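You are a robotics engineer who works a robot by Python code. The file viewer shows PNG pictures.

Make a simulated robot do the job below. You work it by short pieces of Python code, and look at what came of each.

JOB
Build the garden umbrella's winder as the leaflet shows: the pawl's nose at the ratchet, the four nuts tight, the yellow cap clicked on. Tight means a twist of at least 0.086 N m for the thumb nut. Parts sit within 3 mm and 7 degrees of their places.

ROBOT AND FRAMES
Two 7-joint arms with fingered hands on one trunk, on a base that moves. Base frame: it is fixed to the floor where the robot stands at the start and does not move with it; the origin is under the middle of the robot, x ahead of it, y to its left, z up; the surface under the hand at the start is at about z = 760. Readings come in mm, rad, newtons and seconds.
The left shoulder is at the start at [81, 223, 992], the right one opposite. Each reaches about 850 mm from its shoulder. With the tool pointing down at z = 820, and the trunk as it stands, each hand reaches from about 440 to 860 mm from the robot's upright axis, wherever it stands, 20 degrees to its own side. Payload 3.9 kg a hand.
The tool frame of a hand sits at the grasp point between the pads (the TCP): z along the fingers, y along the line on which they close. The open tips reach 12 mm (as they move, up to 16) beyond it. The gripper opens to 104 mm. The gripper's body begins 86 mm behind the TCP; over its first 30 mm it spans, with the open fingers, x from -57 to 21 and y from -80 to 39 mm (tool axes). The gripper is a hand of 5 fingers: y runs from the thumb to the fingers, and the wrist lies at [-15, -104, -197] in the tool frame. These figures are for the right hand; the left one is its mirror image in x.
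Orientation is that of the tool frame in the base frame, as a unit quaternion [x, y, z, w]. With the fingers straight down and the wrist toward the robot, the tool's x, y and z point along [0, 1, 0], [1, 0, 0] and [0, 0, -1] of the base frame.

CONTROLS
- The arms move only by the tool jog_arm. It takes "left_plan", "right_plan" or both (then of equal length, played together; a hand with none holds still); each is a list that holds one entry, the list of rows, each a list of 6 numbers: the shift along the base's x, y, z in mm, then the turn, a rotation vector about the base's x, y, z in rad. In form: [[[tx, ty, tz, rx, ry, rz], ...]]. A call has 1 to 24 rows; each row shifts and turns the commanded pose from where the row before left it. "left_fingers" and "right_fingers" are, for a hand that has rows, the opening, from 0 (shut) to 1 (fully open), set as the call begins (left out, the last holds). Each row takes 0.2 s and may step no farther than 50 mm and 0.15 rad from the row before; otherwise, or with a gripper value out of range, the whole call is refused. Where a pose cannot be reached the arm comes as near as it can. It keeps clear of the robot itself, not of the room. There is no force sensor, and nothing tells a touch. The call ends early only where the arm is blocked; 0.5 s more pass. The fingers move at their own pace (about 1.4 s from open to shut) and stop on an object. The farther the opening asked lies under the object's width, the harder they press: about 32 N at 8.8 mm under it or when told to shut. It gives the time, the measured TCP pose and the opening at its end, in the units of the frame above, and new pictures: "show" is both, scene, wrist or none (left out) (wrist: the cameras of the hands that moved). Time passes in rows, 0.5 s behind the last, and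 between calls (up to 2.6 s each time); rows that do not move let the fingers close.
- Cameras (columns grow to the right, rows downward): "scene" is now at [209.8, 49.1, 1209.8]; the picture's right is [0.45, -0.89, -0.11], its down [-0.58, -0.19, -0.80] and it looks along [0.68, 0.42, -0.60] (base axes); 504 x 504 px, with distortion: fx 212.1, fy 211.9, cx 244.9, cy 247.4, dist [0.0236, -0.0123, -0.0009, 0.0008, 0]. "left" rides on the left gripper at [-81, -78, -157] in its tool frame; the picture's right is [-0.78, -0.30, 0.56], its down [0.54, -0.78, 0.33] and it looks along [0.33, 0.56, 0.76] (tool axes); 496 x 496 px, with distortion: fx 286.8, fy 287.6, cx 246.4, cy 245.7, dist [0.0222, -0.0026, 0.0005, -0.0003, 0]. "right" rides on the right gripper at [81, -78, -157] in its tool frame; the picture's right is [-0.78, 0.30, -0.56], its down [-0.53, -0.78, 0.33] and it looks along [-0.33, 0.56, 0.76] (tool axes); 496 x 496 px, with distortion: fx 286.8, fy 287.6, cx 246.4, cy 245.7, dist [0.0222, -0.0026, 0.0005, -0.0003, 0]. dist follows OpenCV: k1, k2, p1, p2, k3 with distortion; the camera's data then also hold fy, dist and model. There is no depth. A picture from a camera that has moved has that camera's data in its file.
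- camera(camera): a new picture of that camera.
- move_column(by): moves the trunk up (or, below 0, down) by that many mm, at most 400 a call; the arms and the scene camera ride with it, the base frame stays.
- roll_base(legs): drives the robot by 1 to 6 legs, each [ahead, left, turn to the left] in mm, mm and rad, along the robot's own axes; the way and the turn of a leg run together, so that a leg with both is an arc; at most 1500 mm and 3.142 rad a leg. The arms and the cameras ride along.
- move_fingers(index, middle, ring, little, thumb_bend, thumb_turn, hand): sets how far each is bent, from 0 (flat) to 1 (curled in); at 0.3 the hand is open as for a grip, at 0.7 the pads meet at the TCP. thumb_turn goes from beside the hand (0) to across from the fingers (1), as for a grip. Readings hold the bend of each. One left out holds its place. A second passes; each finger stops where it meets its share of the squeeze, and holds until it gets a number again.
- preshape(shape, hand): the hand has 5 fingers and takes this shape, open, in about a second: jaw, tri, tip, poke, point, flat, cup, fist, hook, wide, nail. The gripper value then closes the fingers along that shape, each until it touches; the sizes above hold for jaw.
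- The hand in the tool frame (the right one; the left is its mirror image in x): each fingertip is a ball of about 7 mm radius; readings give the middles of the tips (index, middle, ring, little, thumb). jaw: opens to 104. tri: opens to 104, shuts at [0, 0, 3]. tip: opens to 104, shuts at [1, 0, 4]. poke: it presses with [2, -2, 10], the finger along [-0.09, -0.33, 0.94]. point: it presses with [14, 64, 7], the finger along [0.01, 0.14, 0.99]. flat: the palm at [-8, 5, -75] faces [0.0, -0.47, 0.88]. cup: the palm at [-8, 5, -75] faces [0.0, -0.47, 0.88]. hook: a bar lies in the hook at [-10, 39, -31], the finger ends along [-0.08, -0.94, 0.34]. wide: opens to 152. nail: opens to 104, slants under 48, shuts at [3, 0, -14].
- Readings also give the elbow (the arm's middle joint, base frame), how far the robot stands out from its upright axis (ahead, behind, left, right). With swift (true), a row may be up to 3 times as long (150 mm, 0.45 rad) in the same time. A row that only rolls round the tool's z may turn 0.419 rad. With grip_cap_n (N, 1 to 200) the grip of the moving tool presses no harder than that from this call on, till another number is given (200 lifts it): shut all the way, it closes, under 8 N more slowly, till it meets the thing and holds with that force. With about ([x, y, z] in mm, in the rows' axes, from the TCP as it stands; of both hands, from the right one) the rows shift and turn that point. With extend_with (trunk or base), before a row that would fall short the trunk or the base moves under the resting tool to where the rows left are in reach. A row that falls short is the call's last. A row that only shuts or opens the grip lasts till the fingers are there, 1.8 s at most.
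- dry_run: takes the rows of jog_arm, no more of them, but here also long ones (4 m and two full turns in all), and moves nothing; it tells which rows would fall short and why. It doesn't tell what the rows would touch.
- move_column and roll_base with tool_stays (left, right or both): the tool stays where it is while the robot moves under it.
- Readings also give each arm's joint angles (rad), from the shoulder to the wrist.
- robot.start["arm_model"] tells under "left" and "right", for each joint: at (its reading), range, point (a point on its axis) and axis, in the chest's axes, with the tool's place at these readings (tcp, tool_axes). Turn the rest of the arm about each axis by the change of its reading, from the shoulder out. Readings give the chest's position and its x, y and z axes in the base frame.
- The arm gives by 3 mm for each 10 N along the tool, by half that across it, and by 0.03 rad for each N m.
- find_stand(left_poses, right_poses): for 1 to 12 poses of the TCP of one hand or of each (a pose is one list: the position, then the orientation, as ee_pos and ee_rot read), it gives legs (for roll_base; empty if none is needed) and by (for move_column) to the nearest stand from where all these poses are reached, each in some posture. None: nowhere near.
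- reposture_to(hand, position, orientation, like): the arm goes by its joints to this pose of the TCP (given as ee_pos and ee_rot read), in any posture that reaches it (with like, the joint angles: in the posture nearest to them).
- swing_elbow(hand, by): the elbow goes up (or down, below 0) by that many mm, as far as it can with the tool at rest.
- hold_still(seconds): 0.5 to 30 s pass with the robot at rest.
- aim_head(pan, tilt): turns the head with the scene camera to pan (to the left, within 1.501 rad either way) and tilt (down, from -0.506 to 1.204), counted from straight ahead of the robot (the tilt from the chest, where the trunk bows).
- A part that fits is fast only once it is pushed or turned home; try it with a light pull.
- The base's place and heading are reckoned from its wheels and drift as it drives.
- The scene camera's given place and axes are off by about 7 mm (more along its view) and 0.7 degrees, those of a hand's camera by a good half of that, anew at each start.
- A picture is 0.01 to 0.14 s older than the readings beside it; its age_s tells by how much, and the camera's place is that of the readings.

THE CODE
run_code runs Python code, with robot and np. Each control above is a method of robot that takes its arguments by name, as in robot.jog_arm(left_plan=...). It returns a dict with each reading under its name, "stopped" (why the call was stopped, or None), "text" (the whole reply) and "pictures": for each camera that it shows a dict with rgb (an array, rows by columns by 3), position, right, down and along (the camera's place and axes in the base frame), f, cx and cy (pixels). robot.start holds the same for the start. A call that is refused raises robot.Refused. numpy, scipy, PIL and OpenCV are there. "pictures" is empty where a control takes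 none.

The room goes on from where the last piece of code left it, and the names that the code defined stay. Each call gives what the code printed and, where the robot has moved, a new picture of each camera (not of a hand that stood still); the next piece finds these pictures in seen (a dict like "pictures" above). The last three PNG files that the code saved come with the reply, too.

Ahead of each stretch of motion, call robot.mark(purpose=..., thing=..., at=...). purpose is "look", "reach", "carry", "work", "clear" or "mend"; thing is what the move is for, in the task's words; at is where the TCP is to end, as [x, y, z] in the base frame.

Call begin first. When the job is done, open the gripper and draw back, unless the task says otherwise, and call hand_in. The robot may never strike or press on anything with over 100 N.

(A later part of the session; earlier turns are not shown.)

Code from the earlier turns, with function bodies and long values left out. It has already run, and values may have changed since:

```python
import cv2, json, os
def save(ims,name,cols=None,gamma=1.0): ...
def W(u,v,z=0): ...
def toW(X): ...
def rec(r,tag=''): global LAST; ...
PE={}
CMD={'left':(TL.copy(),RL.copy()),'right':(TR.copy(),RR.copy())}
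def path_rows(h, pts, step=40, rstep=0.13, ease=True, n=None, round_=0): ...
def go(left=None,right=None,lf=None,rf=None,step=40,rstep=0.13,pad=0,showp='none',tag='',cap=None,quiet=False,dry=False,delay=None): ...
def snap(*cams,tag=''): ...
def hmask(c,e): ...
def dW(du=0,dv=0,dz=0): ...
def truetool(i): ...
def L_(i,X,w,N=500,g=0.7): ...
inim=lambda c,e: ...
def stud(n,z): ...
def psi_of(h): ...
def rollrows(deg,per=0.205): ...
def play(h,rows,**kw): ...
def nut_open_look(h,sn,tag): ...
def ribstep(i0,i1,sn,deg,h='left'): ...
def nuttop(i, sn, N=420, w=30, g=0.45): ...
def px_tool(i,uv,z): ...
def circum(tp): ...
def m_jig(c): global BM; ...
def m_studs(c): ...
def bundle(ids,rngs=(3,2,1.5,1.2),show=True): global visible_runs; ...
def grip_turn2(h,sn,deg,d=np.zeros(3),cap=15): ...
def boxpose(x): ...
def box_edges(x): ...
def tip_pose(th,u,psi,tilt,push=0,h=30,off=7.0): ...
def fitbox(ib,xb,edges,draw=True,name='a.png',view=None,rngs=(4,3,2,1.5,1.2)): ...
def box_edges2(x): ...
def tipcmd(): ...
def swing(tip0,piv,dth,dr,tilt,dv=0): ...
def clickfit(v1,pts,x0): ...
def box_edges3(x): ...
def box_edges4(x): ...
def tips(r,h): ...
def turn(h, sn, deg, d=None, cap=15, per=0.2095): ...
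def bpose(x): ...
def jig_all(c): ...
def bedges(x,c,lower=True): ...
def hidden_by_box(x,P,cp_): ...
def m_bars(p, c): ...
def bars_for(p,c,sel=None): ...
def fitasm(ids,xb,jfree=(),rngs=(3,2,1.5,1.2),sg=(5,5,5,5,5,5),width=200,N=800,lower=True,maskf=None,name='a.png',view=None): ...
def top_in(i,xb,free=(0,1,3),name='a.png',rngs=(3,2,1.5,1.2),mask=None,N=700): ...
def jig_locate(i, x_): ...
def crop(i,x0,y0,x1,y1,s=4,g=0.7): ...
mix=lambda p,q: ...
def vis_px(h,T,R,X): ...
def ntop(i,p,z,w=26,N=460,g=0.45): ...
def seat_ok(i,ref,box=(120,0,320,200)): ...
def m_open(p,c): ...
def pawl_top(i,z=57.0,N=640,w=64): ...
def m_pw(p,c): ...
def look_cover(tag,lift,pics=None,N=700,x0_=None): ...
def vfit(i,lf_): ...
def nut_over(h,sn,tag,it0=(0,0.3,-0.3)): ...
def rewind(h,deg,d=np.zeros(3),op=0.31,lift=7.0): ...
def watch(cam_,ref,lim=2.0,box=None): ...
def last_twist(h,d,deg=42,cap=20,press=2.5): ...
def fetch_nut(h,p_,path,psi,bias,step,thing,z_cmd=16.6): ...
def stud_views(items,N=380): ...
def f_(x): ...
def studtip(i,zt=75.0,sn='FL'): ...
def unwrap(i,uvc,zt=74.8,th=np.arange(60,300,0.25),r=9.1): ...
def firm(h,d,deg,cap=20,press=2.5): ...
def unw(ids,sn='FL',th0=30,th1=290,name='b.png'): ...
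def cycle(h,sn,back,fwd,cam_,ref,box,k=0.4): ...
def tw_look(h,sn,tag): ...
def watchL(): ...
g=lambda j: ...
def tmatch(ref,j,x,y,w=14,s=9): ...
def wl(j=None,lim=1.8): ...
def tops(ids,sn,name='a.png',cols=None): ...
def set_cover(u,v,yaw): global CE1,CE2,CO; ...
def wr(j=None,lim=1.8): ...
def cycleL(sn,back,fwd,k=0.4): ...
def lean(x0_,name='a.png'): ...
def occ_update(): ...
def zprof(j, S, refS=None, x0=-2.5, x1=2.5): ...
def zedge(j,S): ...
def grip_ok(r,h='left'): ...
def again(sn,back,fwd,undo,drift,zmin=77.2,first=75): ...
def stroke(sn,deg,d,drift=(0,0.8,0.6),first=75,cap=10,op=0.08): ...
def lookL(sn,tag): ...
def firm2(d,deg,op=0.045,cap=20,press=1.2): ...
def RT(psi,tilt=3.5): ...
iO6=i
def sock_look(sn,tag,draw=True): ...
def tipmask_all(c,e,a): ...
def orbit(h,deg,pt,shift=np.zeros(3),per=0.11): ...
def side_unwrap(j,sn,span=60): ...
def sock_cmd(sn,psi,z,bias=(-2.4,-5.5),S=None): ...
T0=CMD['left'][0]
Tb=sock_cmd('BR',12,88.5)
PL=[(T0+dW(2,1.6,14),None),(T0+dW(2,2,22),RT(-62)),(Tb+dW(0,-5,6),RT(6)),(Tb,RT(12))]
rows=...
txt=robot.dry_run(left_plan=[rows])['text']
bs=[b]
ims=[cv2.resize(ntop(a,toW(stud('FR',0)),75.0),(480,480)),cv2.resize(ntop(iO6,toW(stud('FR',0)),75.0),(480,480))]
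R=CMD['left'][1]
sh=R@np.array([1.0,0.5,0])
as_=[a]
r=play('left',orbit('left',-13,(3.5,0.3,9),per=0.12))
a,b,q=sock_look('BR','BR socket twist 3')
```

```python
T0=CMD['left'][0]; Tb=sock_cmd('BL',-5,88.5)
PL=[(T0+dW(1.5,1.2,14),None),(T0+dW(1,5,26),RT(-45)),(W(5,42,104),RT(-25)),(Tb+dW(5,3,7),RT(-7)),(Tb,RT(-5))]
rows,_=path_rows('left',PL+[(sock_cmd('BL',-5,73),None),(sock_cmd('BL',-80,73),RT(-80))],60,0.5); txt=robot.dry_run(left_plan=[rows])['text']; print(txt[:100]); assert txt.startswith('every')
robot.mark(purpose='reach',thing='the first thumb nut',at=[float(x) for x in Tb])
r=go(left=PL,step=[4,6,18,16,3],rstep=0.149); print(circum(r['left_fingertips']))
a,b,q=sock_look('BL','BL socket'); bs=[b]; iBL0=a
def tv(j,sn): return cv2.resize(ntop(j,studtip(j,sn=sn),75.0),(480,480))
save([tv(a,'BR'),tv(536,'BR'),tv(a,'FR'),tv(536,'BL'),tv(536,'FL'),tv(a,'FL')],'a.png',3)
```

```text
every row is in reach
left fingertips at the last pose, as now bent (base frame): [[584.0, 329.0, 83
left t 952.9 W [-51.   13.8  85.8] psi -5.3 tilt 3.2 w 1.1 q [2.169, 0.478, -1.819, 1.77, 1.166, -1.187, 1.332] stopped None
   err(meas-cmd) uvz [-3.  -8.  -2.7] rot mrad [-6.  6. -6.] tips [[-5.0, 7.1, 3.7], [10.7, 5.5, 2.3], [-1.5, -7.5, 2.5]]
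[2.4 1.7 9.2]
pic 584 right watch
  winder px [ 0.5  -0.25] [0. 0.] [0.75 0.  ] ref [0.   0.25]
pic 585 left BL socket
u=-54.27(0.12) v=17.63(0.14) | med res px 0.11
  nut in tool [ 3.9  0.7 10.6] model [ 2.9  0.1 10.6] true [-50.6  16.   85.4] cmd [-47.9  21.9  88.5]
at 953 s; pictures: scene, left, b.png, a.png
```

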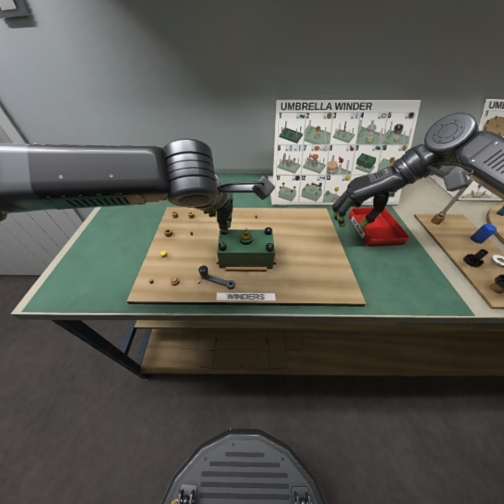

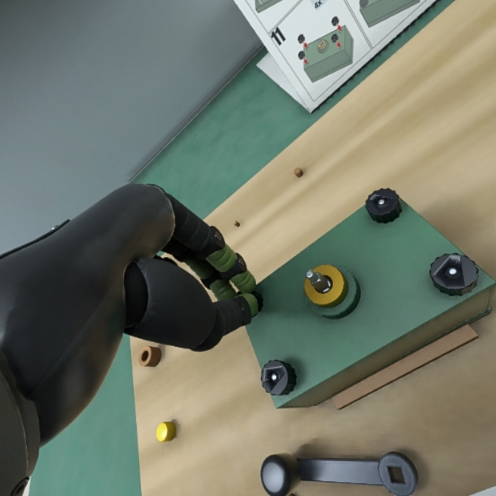

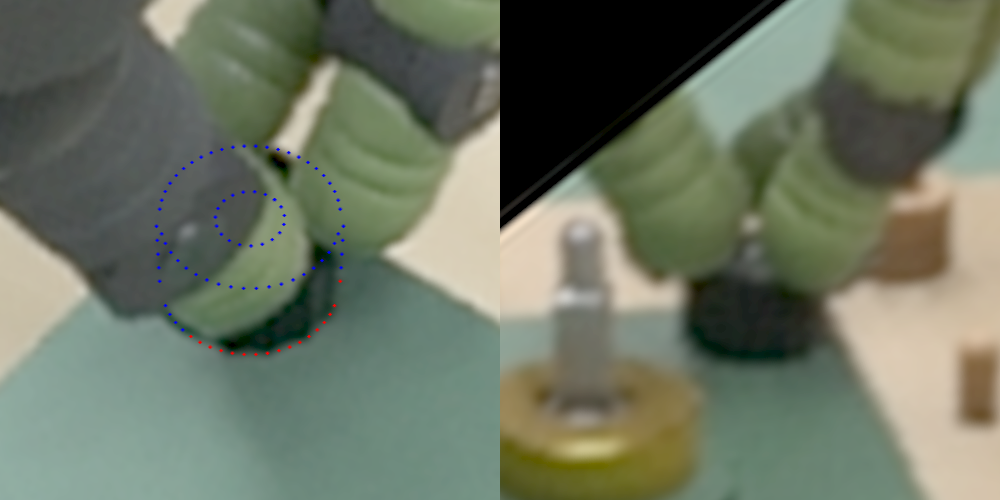

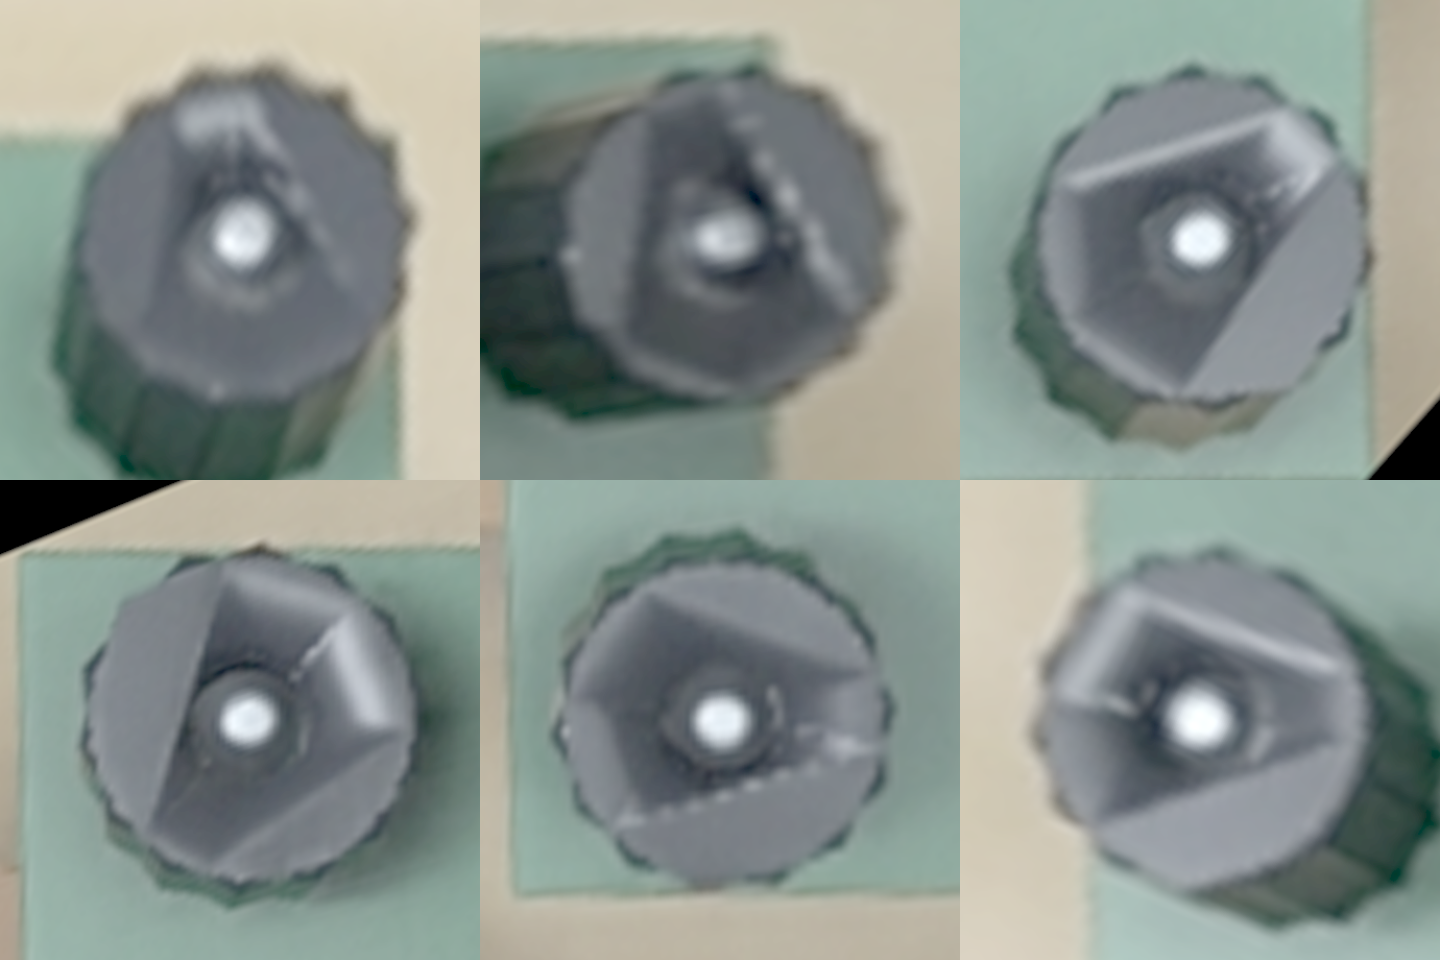

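```python
robot.mark(purpose='work',thing='the first thumb nut',at=[float(x) for x in CMD['left'][0]+dW(0,0,-15.5)])
r=play('left',[list(dW(-1.2,-0.6,-15.3)/6)+[0,0,0]]*6+orbit('left',-39,(3.2,0.3,9))); print(r['left_bend'],circum(r['left_fingertips']))
a,b,q=sock_look('BL','BL socket twist 1'); bs.append(b); as_=[iBL0,a]
save([L_(j,stud('BL',70),30,500,0.4) for j in bs+as_],'a.png',2)
```

```text
left t 955.9 psi -44.0 err [ 0.3 -6.3 10. ] rot [-7. -8. -4.] tips [[-5.5, 10.3, 5.5], [9.9, 2.5, -0.3], [-5.2, -7.0, 0.5]] None
[0.65, 0.72, 0.96, 0.97, 0.66, 0.99] [0.1 2.2 9.8]
pic 586 right watch
  winder px [ 0.75 -0.25] [0.5  0.25] [1.   0.25] ref [0.25 1.  ]
pic 587 left BL socket twist 1
u=-51.62(1.34) v=16.09(0.55) | med res px 0.02
  nut in tool [1.9 0.5 7.7] model [ 3.6 -0.   7.7] true [-51.   14.   82.5] cmd [-50.5  19.6  73.2]
at 956 s; pictures: scene, left, b.png, a.png
```

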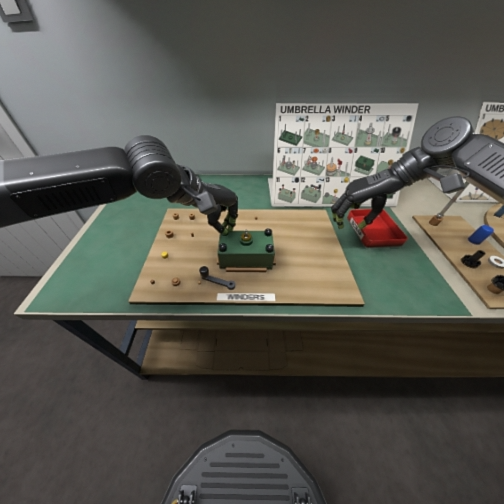

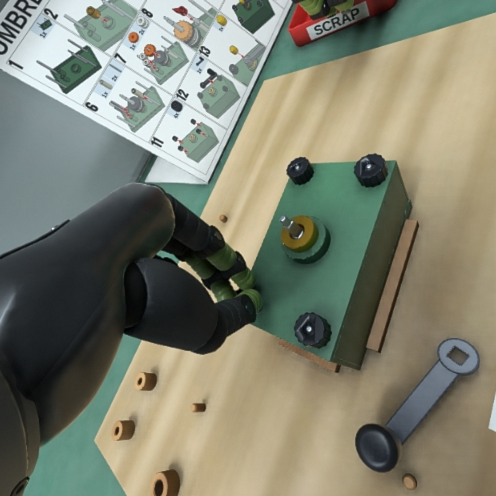

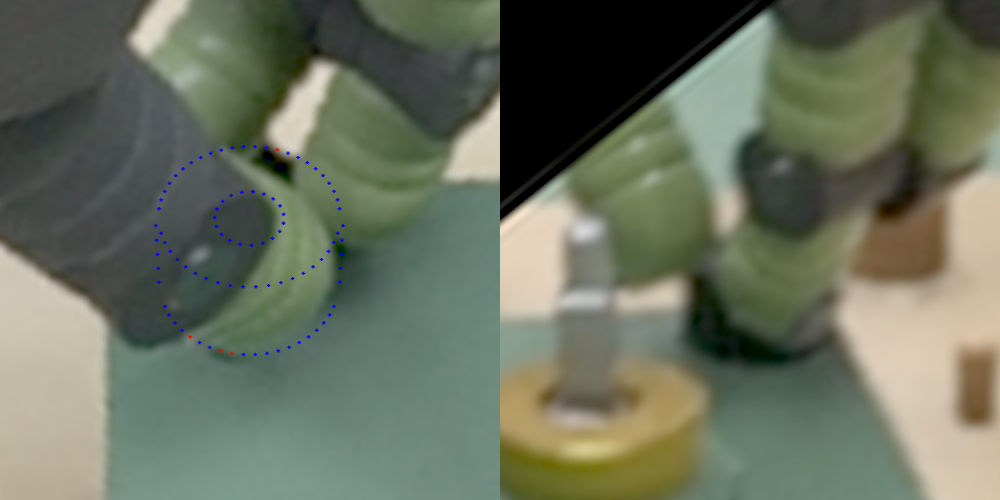

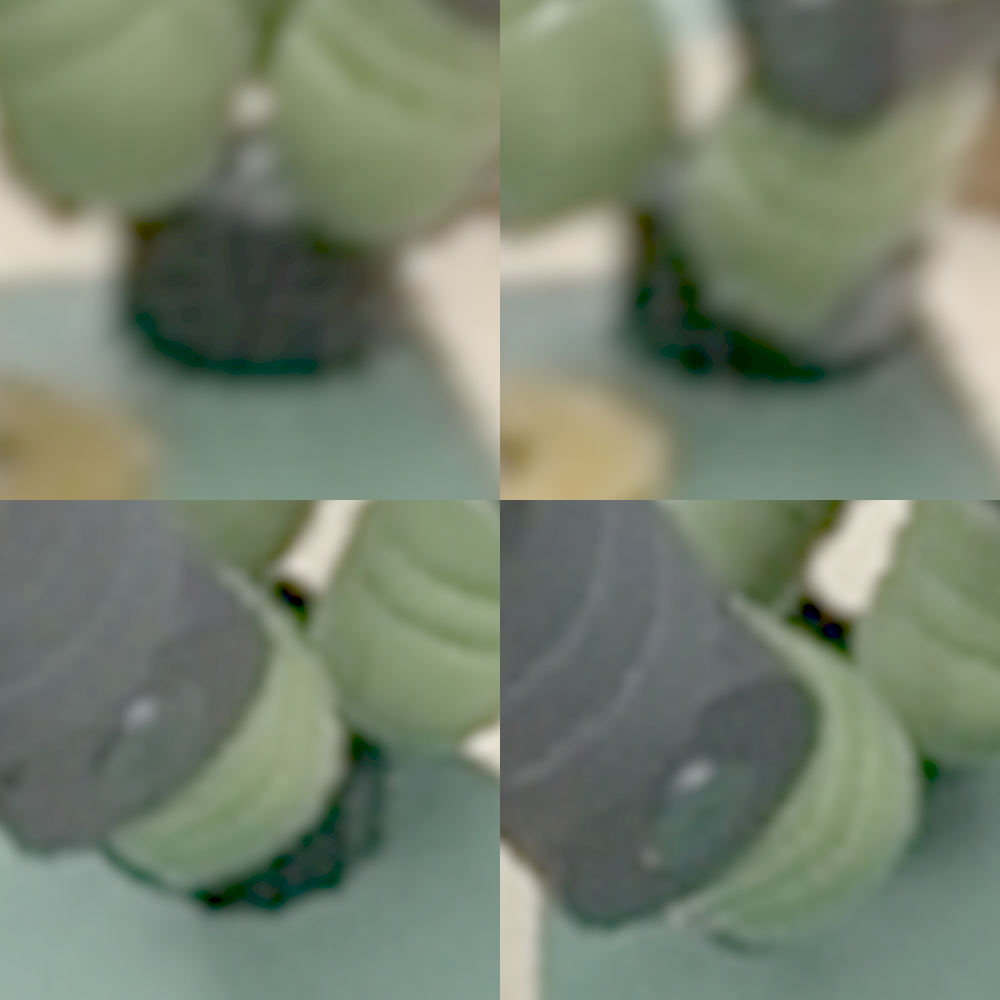

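```python
T0=CMD['left'][0]; Tb=sock_cmd('FR',25,88.8)
PL=[(T0+dW(1.5,1.0,14),None),(T0+dW(4,0,34),RT(-36)),(W(5,-5,126),RT(-8)),(Tb+dW(-8,4,18),RT(20)),(Tb,RT(25))]
robot.mark(purpose='reach',thing='the fourth thumb nut',at=[float(x) for x in Tb])
r=go(left=PL,step=[4,8,20,18,5],rstep=0.149); print(circum(r['left_fingertips']))
a,b,q=sock_look('FR','FR socket again'); bs=[b]; iFR0=a
save([tv(a,'BL'),tv(536,'BL')],'a.png')
```

```text
left t 960.3 W [ 57.7 -37.8  87.6] psi 24.6 tilt 3.1 w 2.1 q [2.238, -0.005, -1.857, 1.569, 1.34, -1.562, 1.981] stopped None
   err(meas-cmd) uvz [-2.4 -7.5 -1.2] rot mrad [-3.  6. -7.] tips [[-5.5, 10.3, 5.5], [10.7, 4.5, 1.9], [-3.8, -6.6, 1.0]]
[1.  2.9 9.8]
pic 588 right watch
  winder px [ 0.25 -0.25] [0.25 0.  ] [0.75 0.25] ref [0.   0.25]
pic 589 left FR socket again
u=53.53(0.16) v=-36.02(0.23) | med res px 0.19
  nut in tool [ 4.7  1.4 11.4] model [ 3.9  0.1 11.3] true [ 58.7 -35.9  86.1] cmd [ 60.1 -30.3  88.8]
at 960 s; pictures: scene, left, b.png, a.png
```

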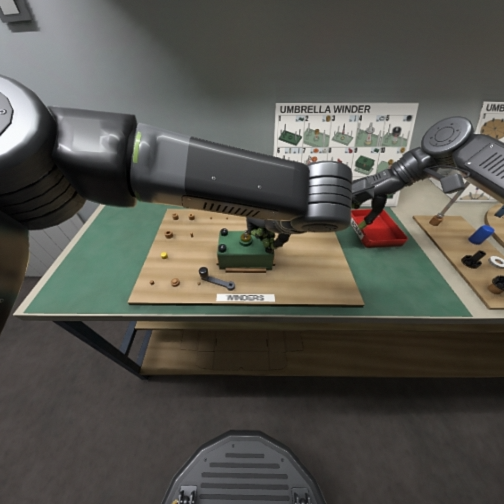

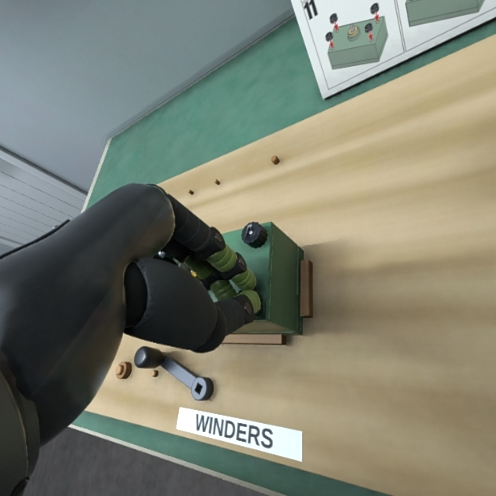

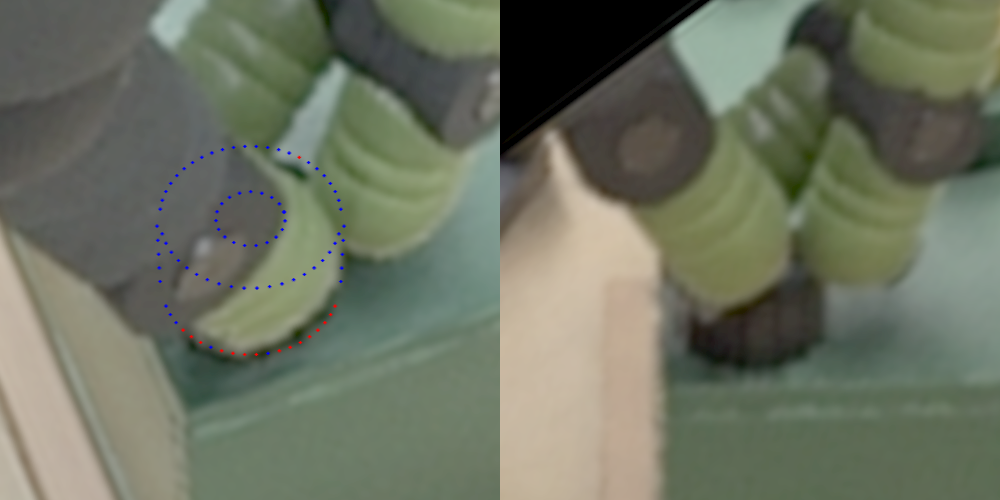

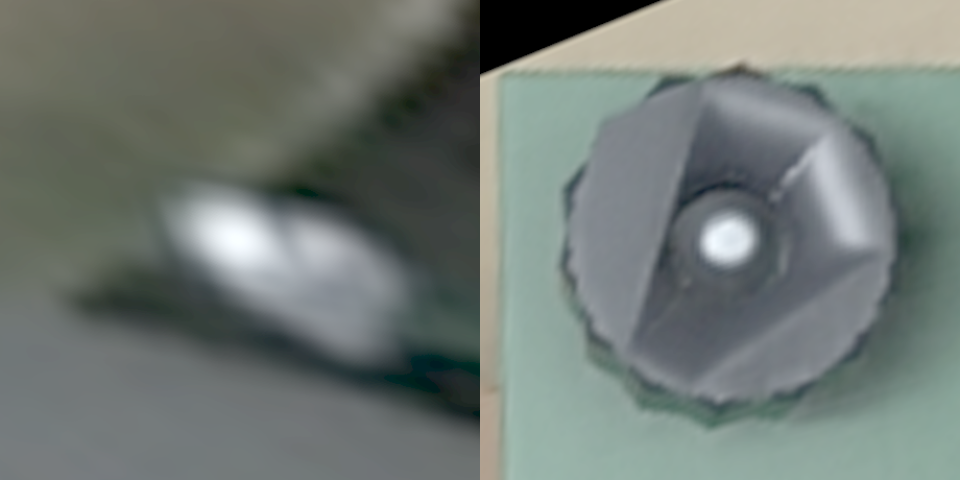

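```python
r=rec(robot.move_fingers(index=0.715,middle=0.705,thumb_bend=0.68,thumb_turn=1.0,hand='left')); print(r['left_bend'],[r['left_fingertips'][j] for j in (0,1,4)],circum(r['left_fingertips']))
a,b,q=sock_look('FR','FR socket reset'); bs=[b]
```

```text
[0.71, 0.7, 0.96, 0.97, 0.68, 1.0] [[-5.8, 3.9, 3.5], [12.2, 7.1, 3.9], [0.1, -10.7, 3.6]] [ 4.2  0.  10.7]
pic 590 right watch
  winder px [ 0.25 -0.25] [0. 0.] [0.5 0. ] ref [0.25 0.25]
pic 591 left FR socket reset
u=54.11(0.15) v=-36.93(0.47) | med res px 0.15
  nut in tool [ 5.1  0.2 12.3] model [ 4.4  0.  12.3] true [ 59.1 -35.6  87.1] cmd [ 60.1 -30.3  88.8]
at 962 s; pictures: scene, b.png
```

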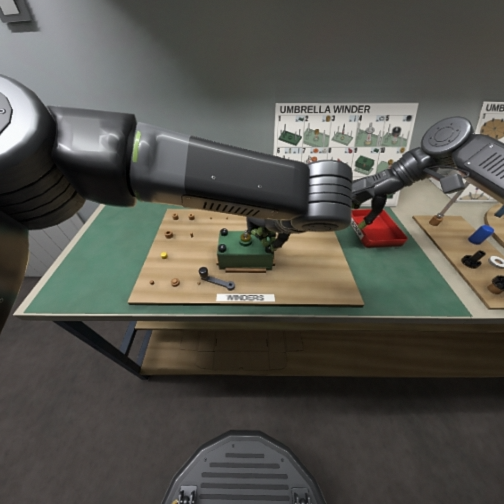

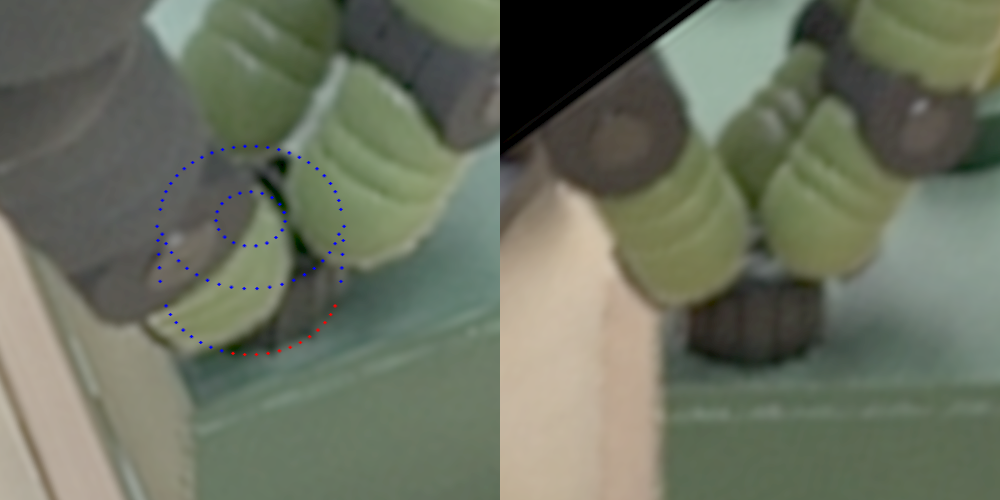

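```python
robot.mark(purpose='work',thing='the fourth thumb nut',at=[float(x) for x in CMD['left'][0]+dW(0,0,-17)])
r=play('left',[list(dW(-1.3,-0.6,-1.0))+[0,0,0]]+[list(dW(-1.9,-1.4,-16)/6)+[0,0,0]]*6+orbit('left',-38.6,(3.4,0,9))); print(r['left_bend'],circum(r['left_fingertips']))
a,b,q=sock_look('FR','FR socket twist 5'); bs.append(b)
r=play('left',orbit('left',-13,(3.4,0,9),per=0.12)); print(r['left_bend'],circum(r['left_fingertips']))
a,b,q=sock_look('FR','FR socket twist 6'); bs.append(b)
save([L_(j,stud('FR',70),30,500,0.4) for j in bs],'a.png',3)
```

```text
left t 964.9 psi -13.6 err [-1.2 -1.4 13.2] rot [ -9. -18.  -2.] tips [[-6.0, 4.3, 2.4], [12.1, 3.3, 1.4], [4.1, -13.5, 4.3]] None
[0.71, 0.72, 0.96, 0.97, 0.7, 1.0] [ 2.7 -2.  10.8]
pic 592 right watch
  winder px [ 0.25 -0.25] [0.25 0.  ] [0.5 0. ] ref [0.25 0.75]
pic 593 left FR socket twist 5
u=54.24(0.10) v=-36.25(0.13) | med res px 0.15
  nut in tool [ 1.  -1.7  9.9] model [ 0.3 -2.1  9.8] true [ 55.3 -35.6  84.8] cmd [ 56.7 -34.6  71.8]
left t 965.8 psi -26.6 err [-2.3 -2.9 14.4] rot [-10.  -8.  -0.] tips [[-6.5, 8.5, 3.8], [11.5, 4.2, 2.0], [-5.2, -7.2, 0.9]] None
[0.7, 0.71, 0.96, 0.97, 0.69, 0.99] [ 1.4  1.8 10.4]
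pic 594 right watch
  winder px [0.25 0.  ] [0.   0.25] [0.25 0.5 ] ref [0.25 1.25]
pic 595 left FR socket twist 6
u=53.77(0.11) v=-36.44(0.11) | med res px 0.19
  nut in tool [ 0.2  0.5 10.7] model [-0.9  0.6 10.7] true [ 53.3 -37.6  85.4] cmd [ 56.3 -35.3  71.8]
at 966 s; pictures: scene, left, b.png, a.png
```

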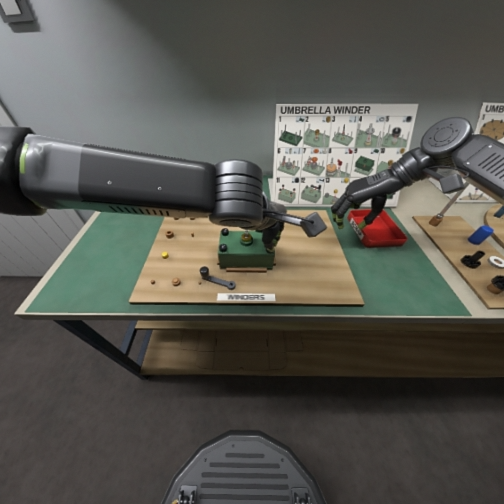

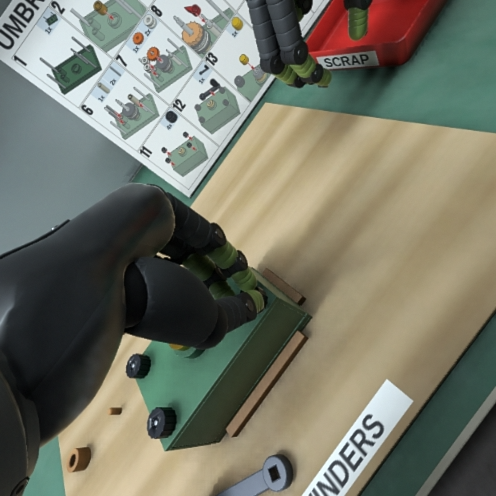

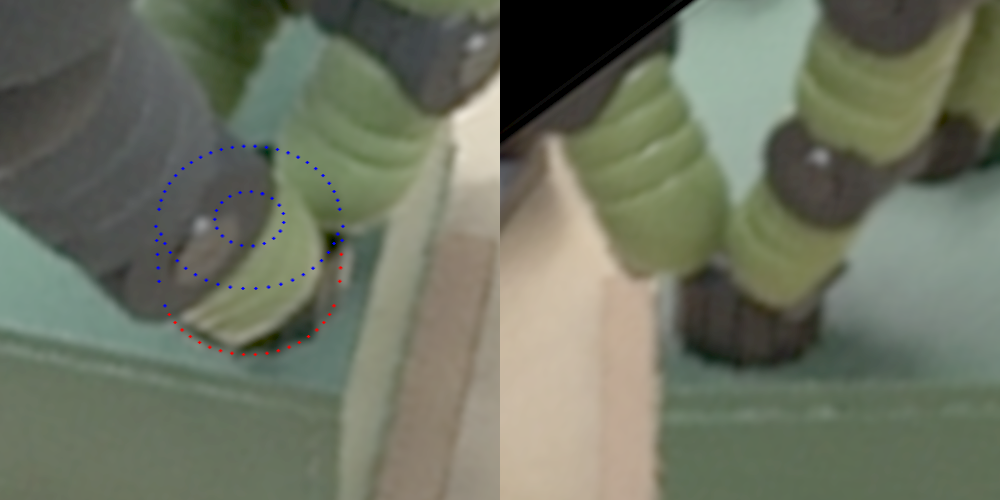

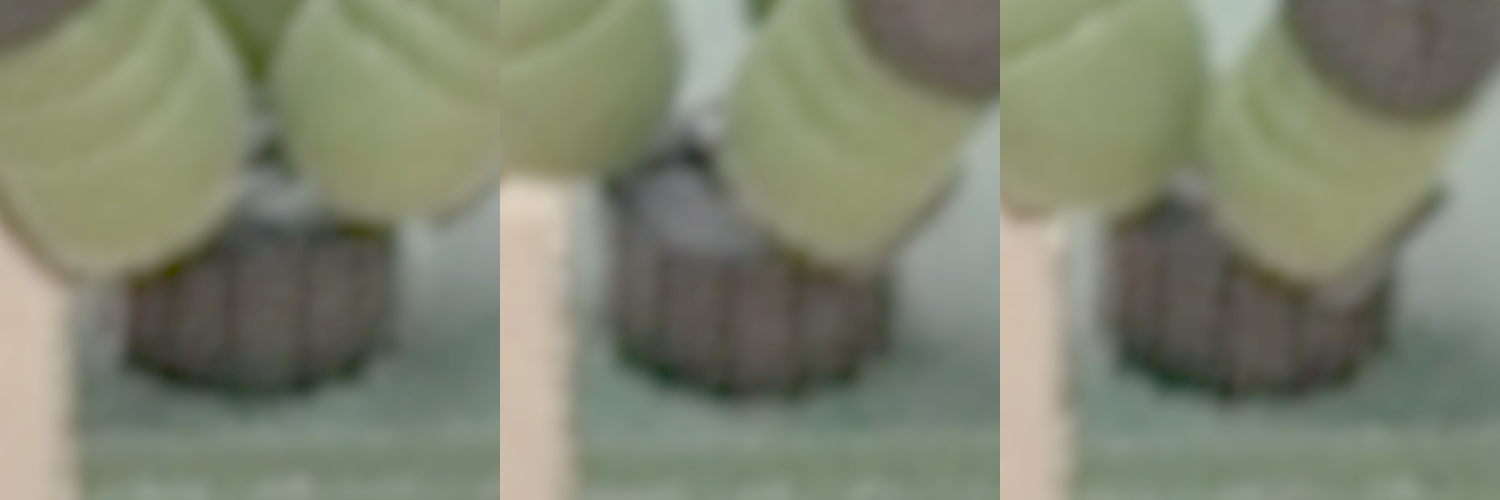

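```python
def tv2(j,sn): return cv2.resize(ntop(j,toW(stud(sn,0)),74.9),(480,480))
save([tv2(595,'BL'),tv2(593,'BL'),tv2(571,'BL'),tv2(575,'BL'),tv2(536,'BL'),tv2(595,'FL')],'a.png',3)
```

```text
at 966 s; pictures: a.png
```

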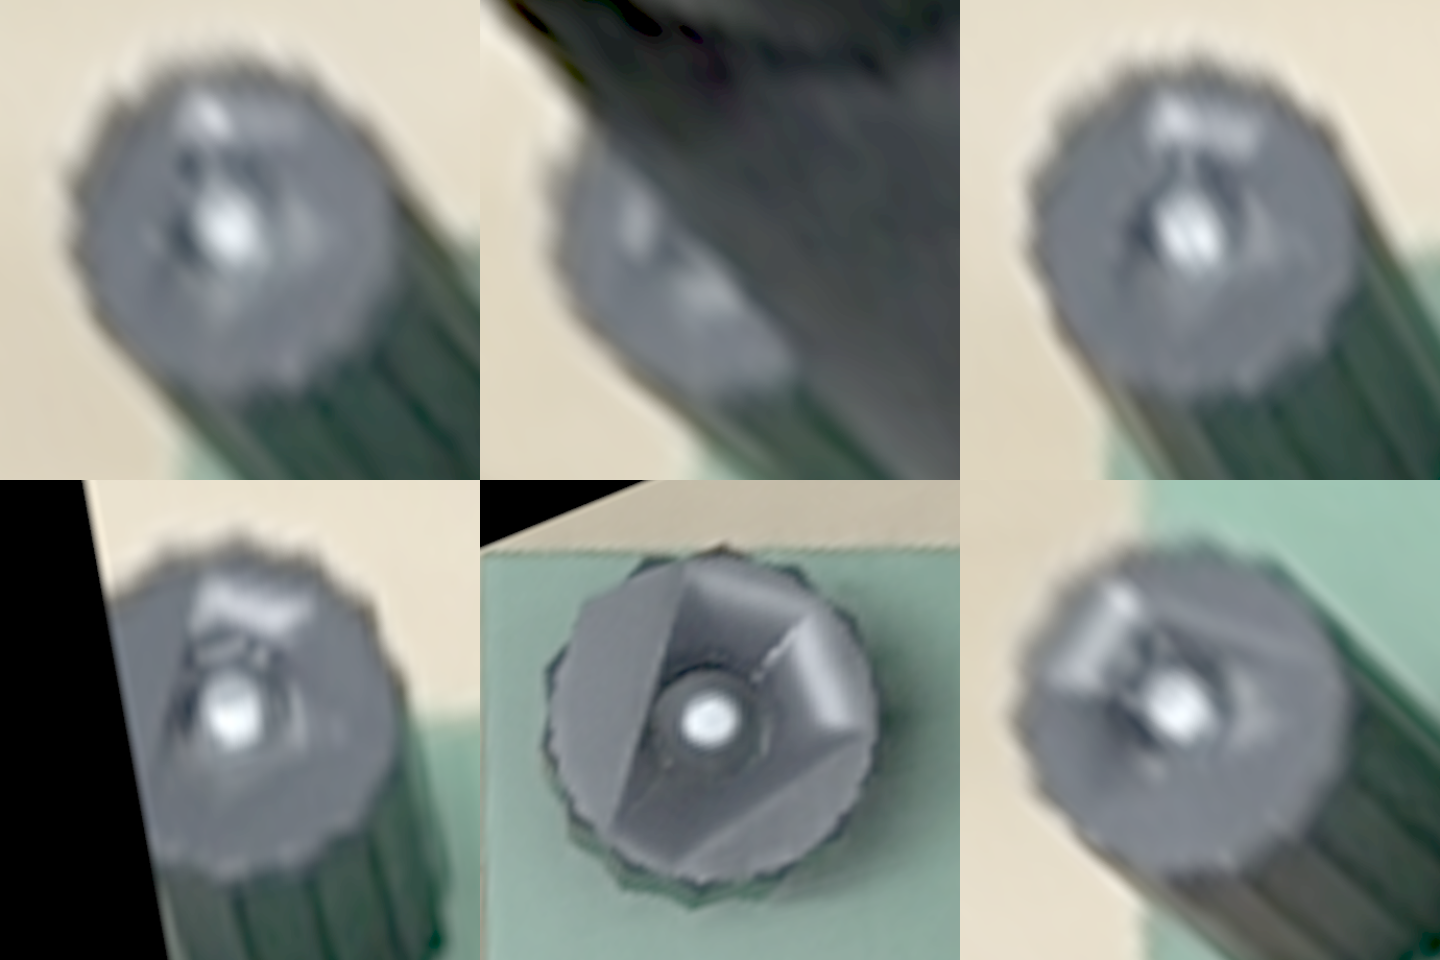

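```python
T0=CMD['left'][0]
r=go(left=[(T0+dW(1.5,1.5,14),None),(T0+dW(1.5,2,19),None)],step=[4,5])
r=go(left=[(W(56.0,-30.8,90),RT(-8)),(W(56.0,-30.8,77.6),RT(0))],step=[2,3.2],rstep=0.12,lf=0.31); b=wr()
i,d,v=nut_open_look('left','FR','FR open last'); T=toW(truetool(i)[0]); print(toW(CMD['left'][0]).round(1),T.round(1)); iO8=i; save([v['rgb'],cv2.resize(tv(i,'FR'),(500,500)),cv2.resize(tv(577,'FR'),(500,500))],'b.png'); bs=[b]
```

```text
left t 967.6 W [ 55.  -40.7  87.8] psi -26.8 tilt 3.1 w 20.5 q [2.217, 0.307, -1.843, 1.798, 1.243, -1.002, 1.206] stopped None
   err(meas-cmd) uvz [-2.9 -7.4 -3. ] rot mrad [-0.  7. -3.] tips [[-6.4, 5.6, 2.3], [11.9, 4.6, 2.9], [8.5, -25.7, 3.3]]
left t 970.0 W [ 55.6 -37.7  75.2] psi -0.1 tilt 3.1 w 30.2 q [2.241, 0.152, -1.887, 1.747, 1.215, -1.276, 1.695] stopped None
   err(meas-cmd) uvz [-0.4 -6.9 -2.4] rot mrad [-5.  7. -1.] tips [[-7.0, 22.9, 3.9], [9.4, 23.4, 3.7], [0.0, -24.1, 3.3]]
pic 596 right watch
  winder px [ 0.25 -0.25] [-0.25 -0.25] [ 0.25 -0.5 ] ref [0.   0.25]
pic 597 left FR open last
u=53.80(0.08) v=-36.76(0.09) | med res px 0.23
nut in tool [ 0.4 -0.3  0.4] correction [-0.4 -0.5  0.4]
[ 56.  -30.8  77.6] [ 54.2 -36.5  75.2]
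at 970 s; pictures: scene, left, b.png
```

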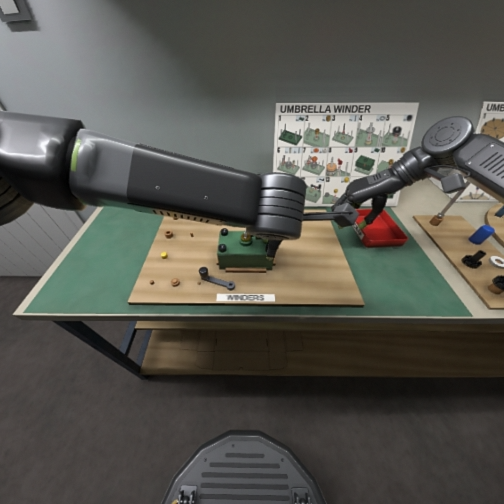

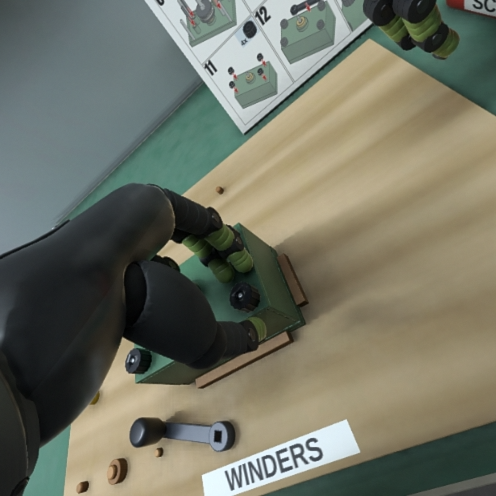

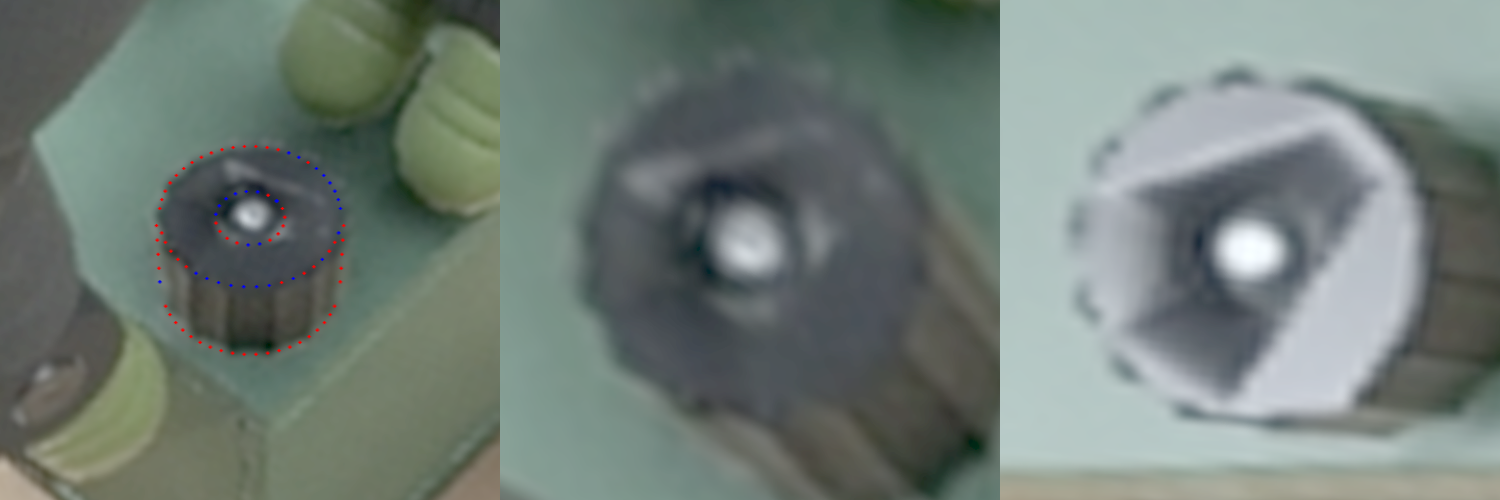

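```python
r=firm('left',dW(-0.7,-0.3,0.1),13,cap=18,press=2.6); ok=grip_ok(r); a,b=lookL('FR','FR last 1'); ids=[iO8,a]; bs.append(b)
T=toW(truetool(a)[0]); tp=r['left_fingertips']
if T[2]<77.5 and abs(tp[4][0])<5 and abs(tp[0][1]-tp[1][1])<6:
    r=play('left',rollrows(-13,0.12)); grip_ok(r); a,b=lookL('FR','FR last 2'); ids.append(a); bs.append(b)
tops(ids,'FR'); save([L_(j,stud('FR',70),30,500,0.4) for j in bs],'b.png')
```

```text
left t 973.0 psi -13.0 err [-11.3  -2.5   3.8] rot [12. -9. 12.] tips [[-8.2, -2.9, 0.7], [10.4, -5.6, -2.8], [-0.1, 17.6, -7.7]] None
  circum [ 2.3  4.3 12.7]
  circum [ 2.3  4.3 12.7] BAD
pic 598 right watch
  winder px [ 0.25 -1.  ] [-1.25 -0.5 ] [-3.5  -1.75] ref [0.25 1.25]
pic 599 left FR last 1
  turns 1126 true [ 42.2 -32.4  79.1] cmd [ 55.3 -31.1  75.1]
at 974 s; pictures: scene, left, a.png, b.png
```

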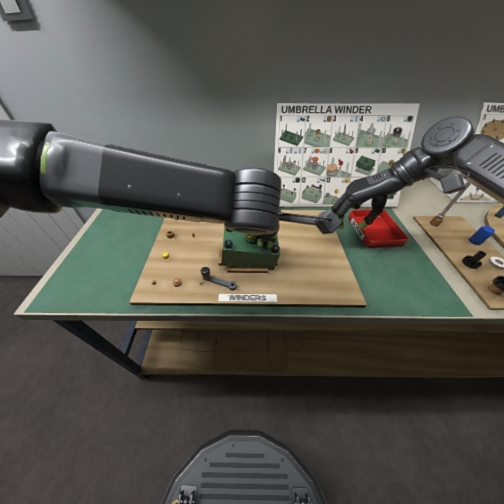

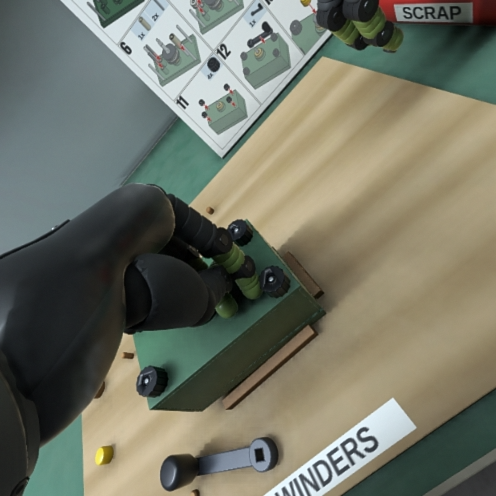

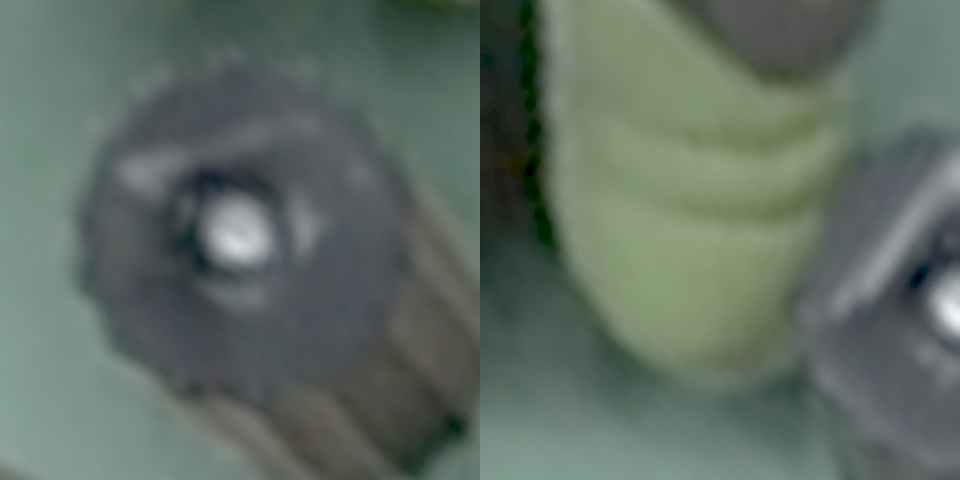

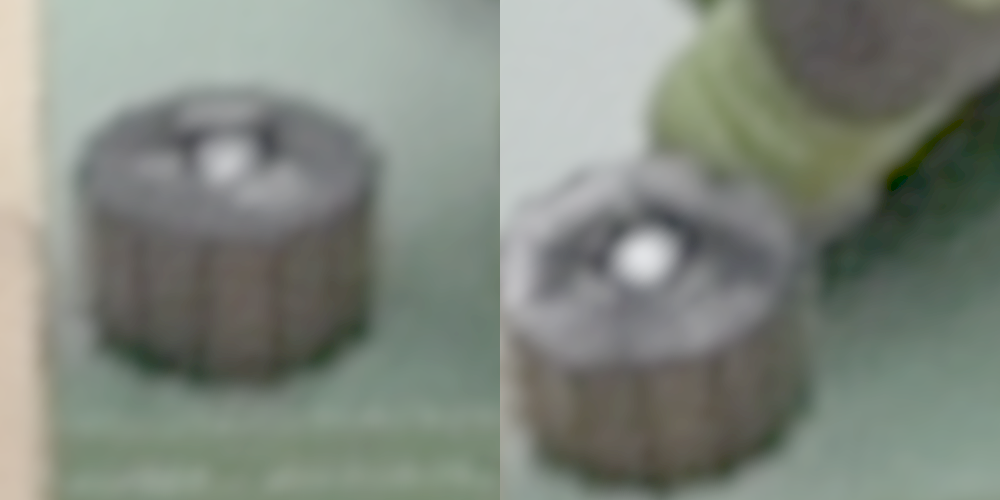

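```python
s,=snap('scene',tag='tipped right'); PE[599]=np.array([-0.3,0.6,-0.3,0,0,0]); PE[598]=PE[596].copy() if 596 in PE else PE[594].copy()
xb=np.array([0.,-9.3,5,0.5,0,0])
for tb in (4,8):
    x0_=np.array([1.0,-9.3,5+66*np.sin(np.radians(tb)),0.5,0,tb]); x=top_in([598,599],x0_,free=(0,1,2,3,4,5),rngs=(8,6,4,3,2,1.5,1.2),mask=lambda c,e: inim(c,e)*(hmask(c,e) if c['cam']=='left' else 1),name='a.png',N=800); print(x.round(1))
save([crop(s,190,180,320,310,7)],'c.png'); print(toW(truetool(599)[0]))
```

```text
pic 600 scene tipped right
u=3.75(0.15) v=-12.23(0.18) z=16.58(0.23) yaw=1.67(0.07) ta=2.12(0.20) tb=7.33(0.13) | med res px 0.20
[  3.8 -12.2  16.6   1.7   2.1   7.3]
u=3.73(0.14) v=-12.22(0.17) z=16.53(0.23) yaw=1.68(0.06) ta=2.11(0.19) tb=7.34(0.13) | med res px 0.18
[  3.7 -12.2  16.5   1.7   2.1   7.3]
[ 43.40982168 -33.78812486  78.6       ]
at 975 s; pictures: a.png, c.png
```

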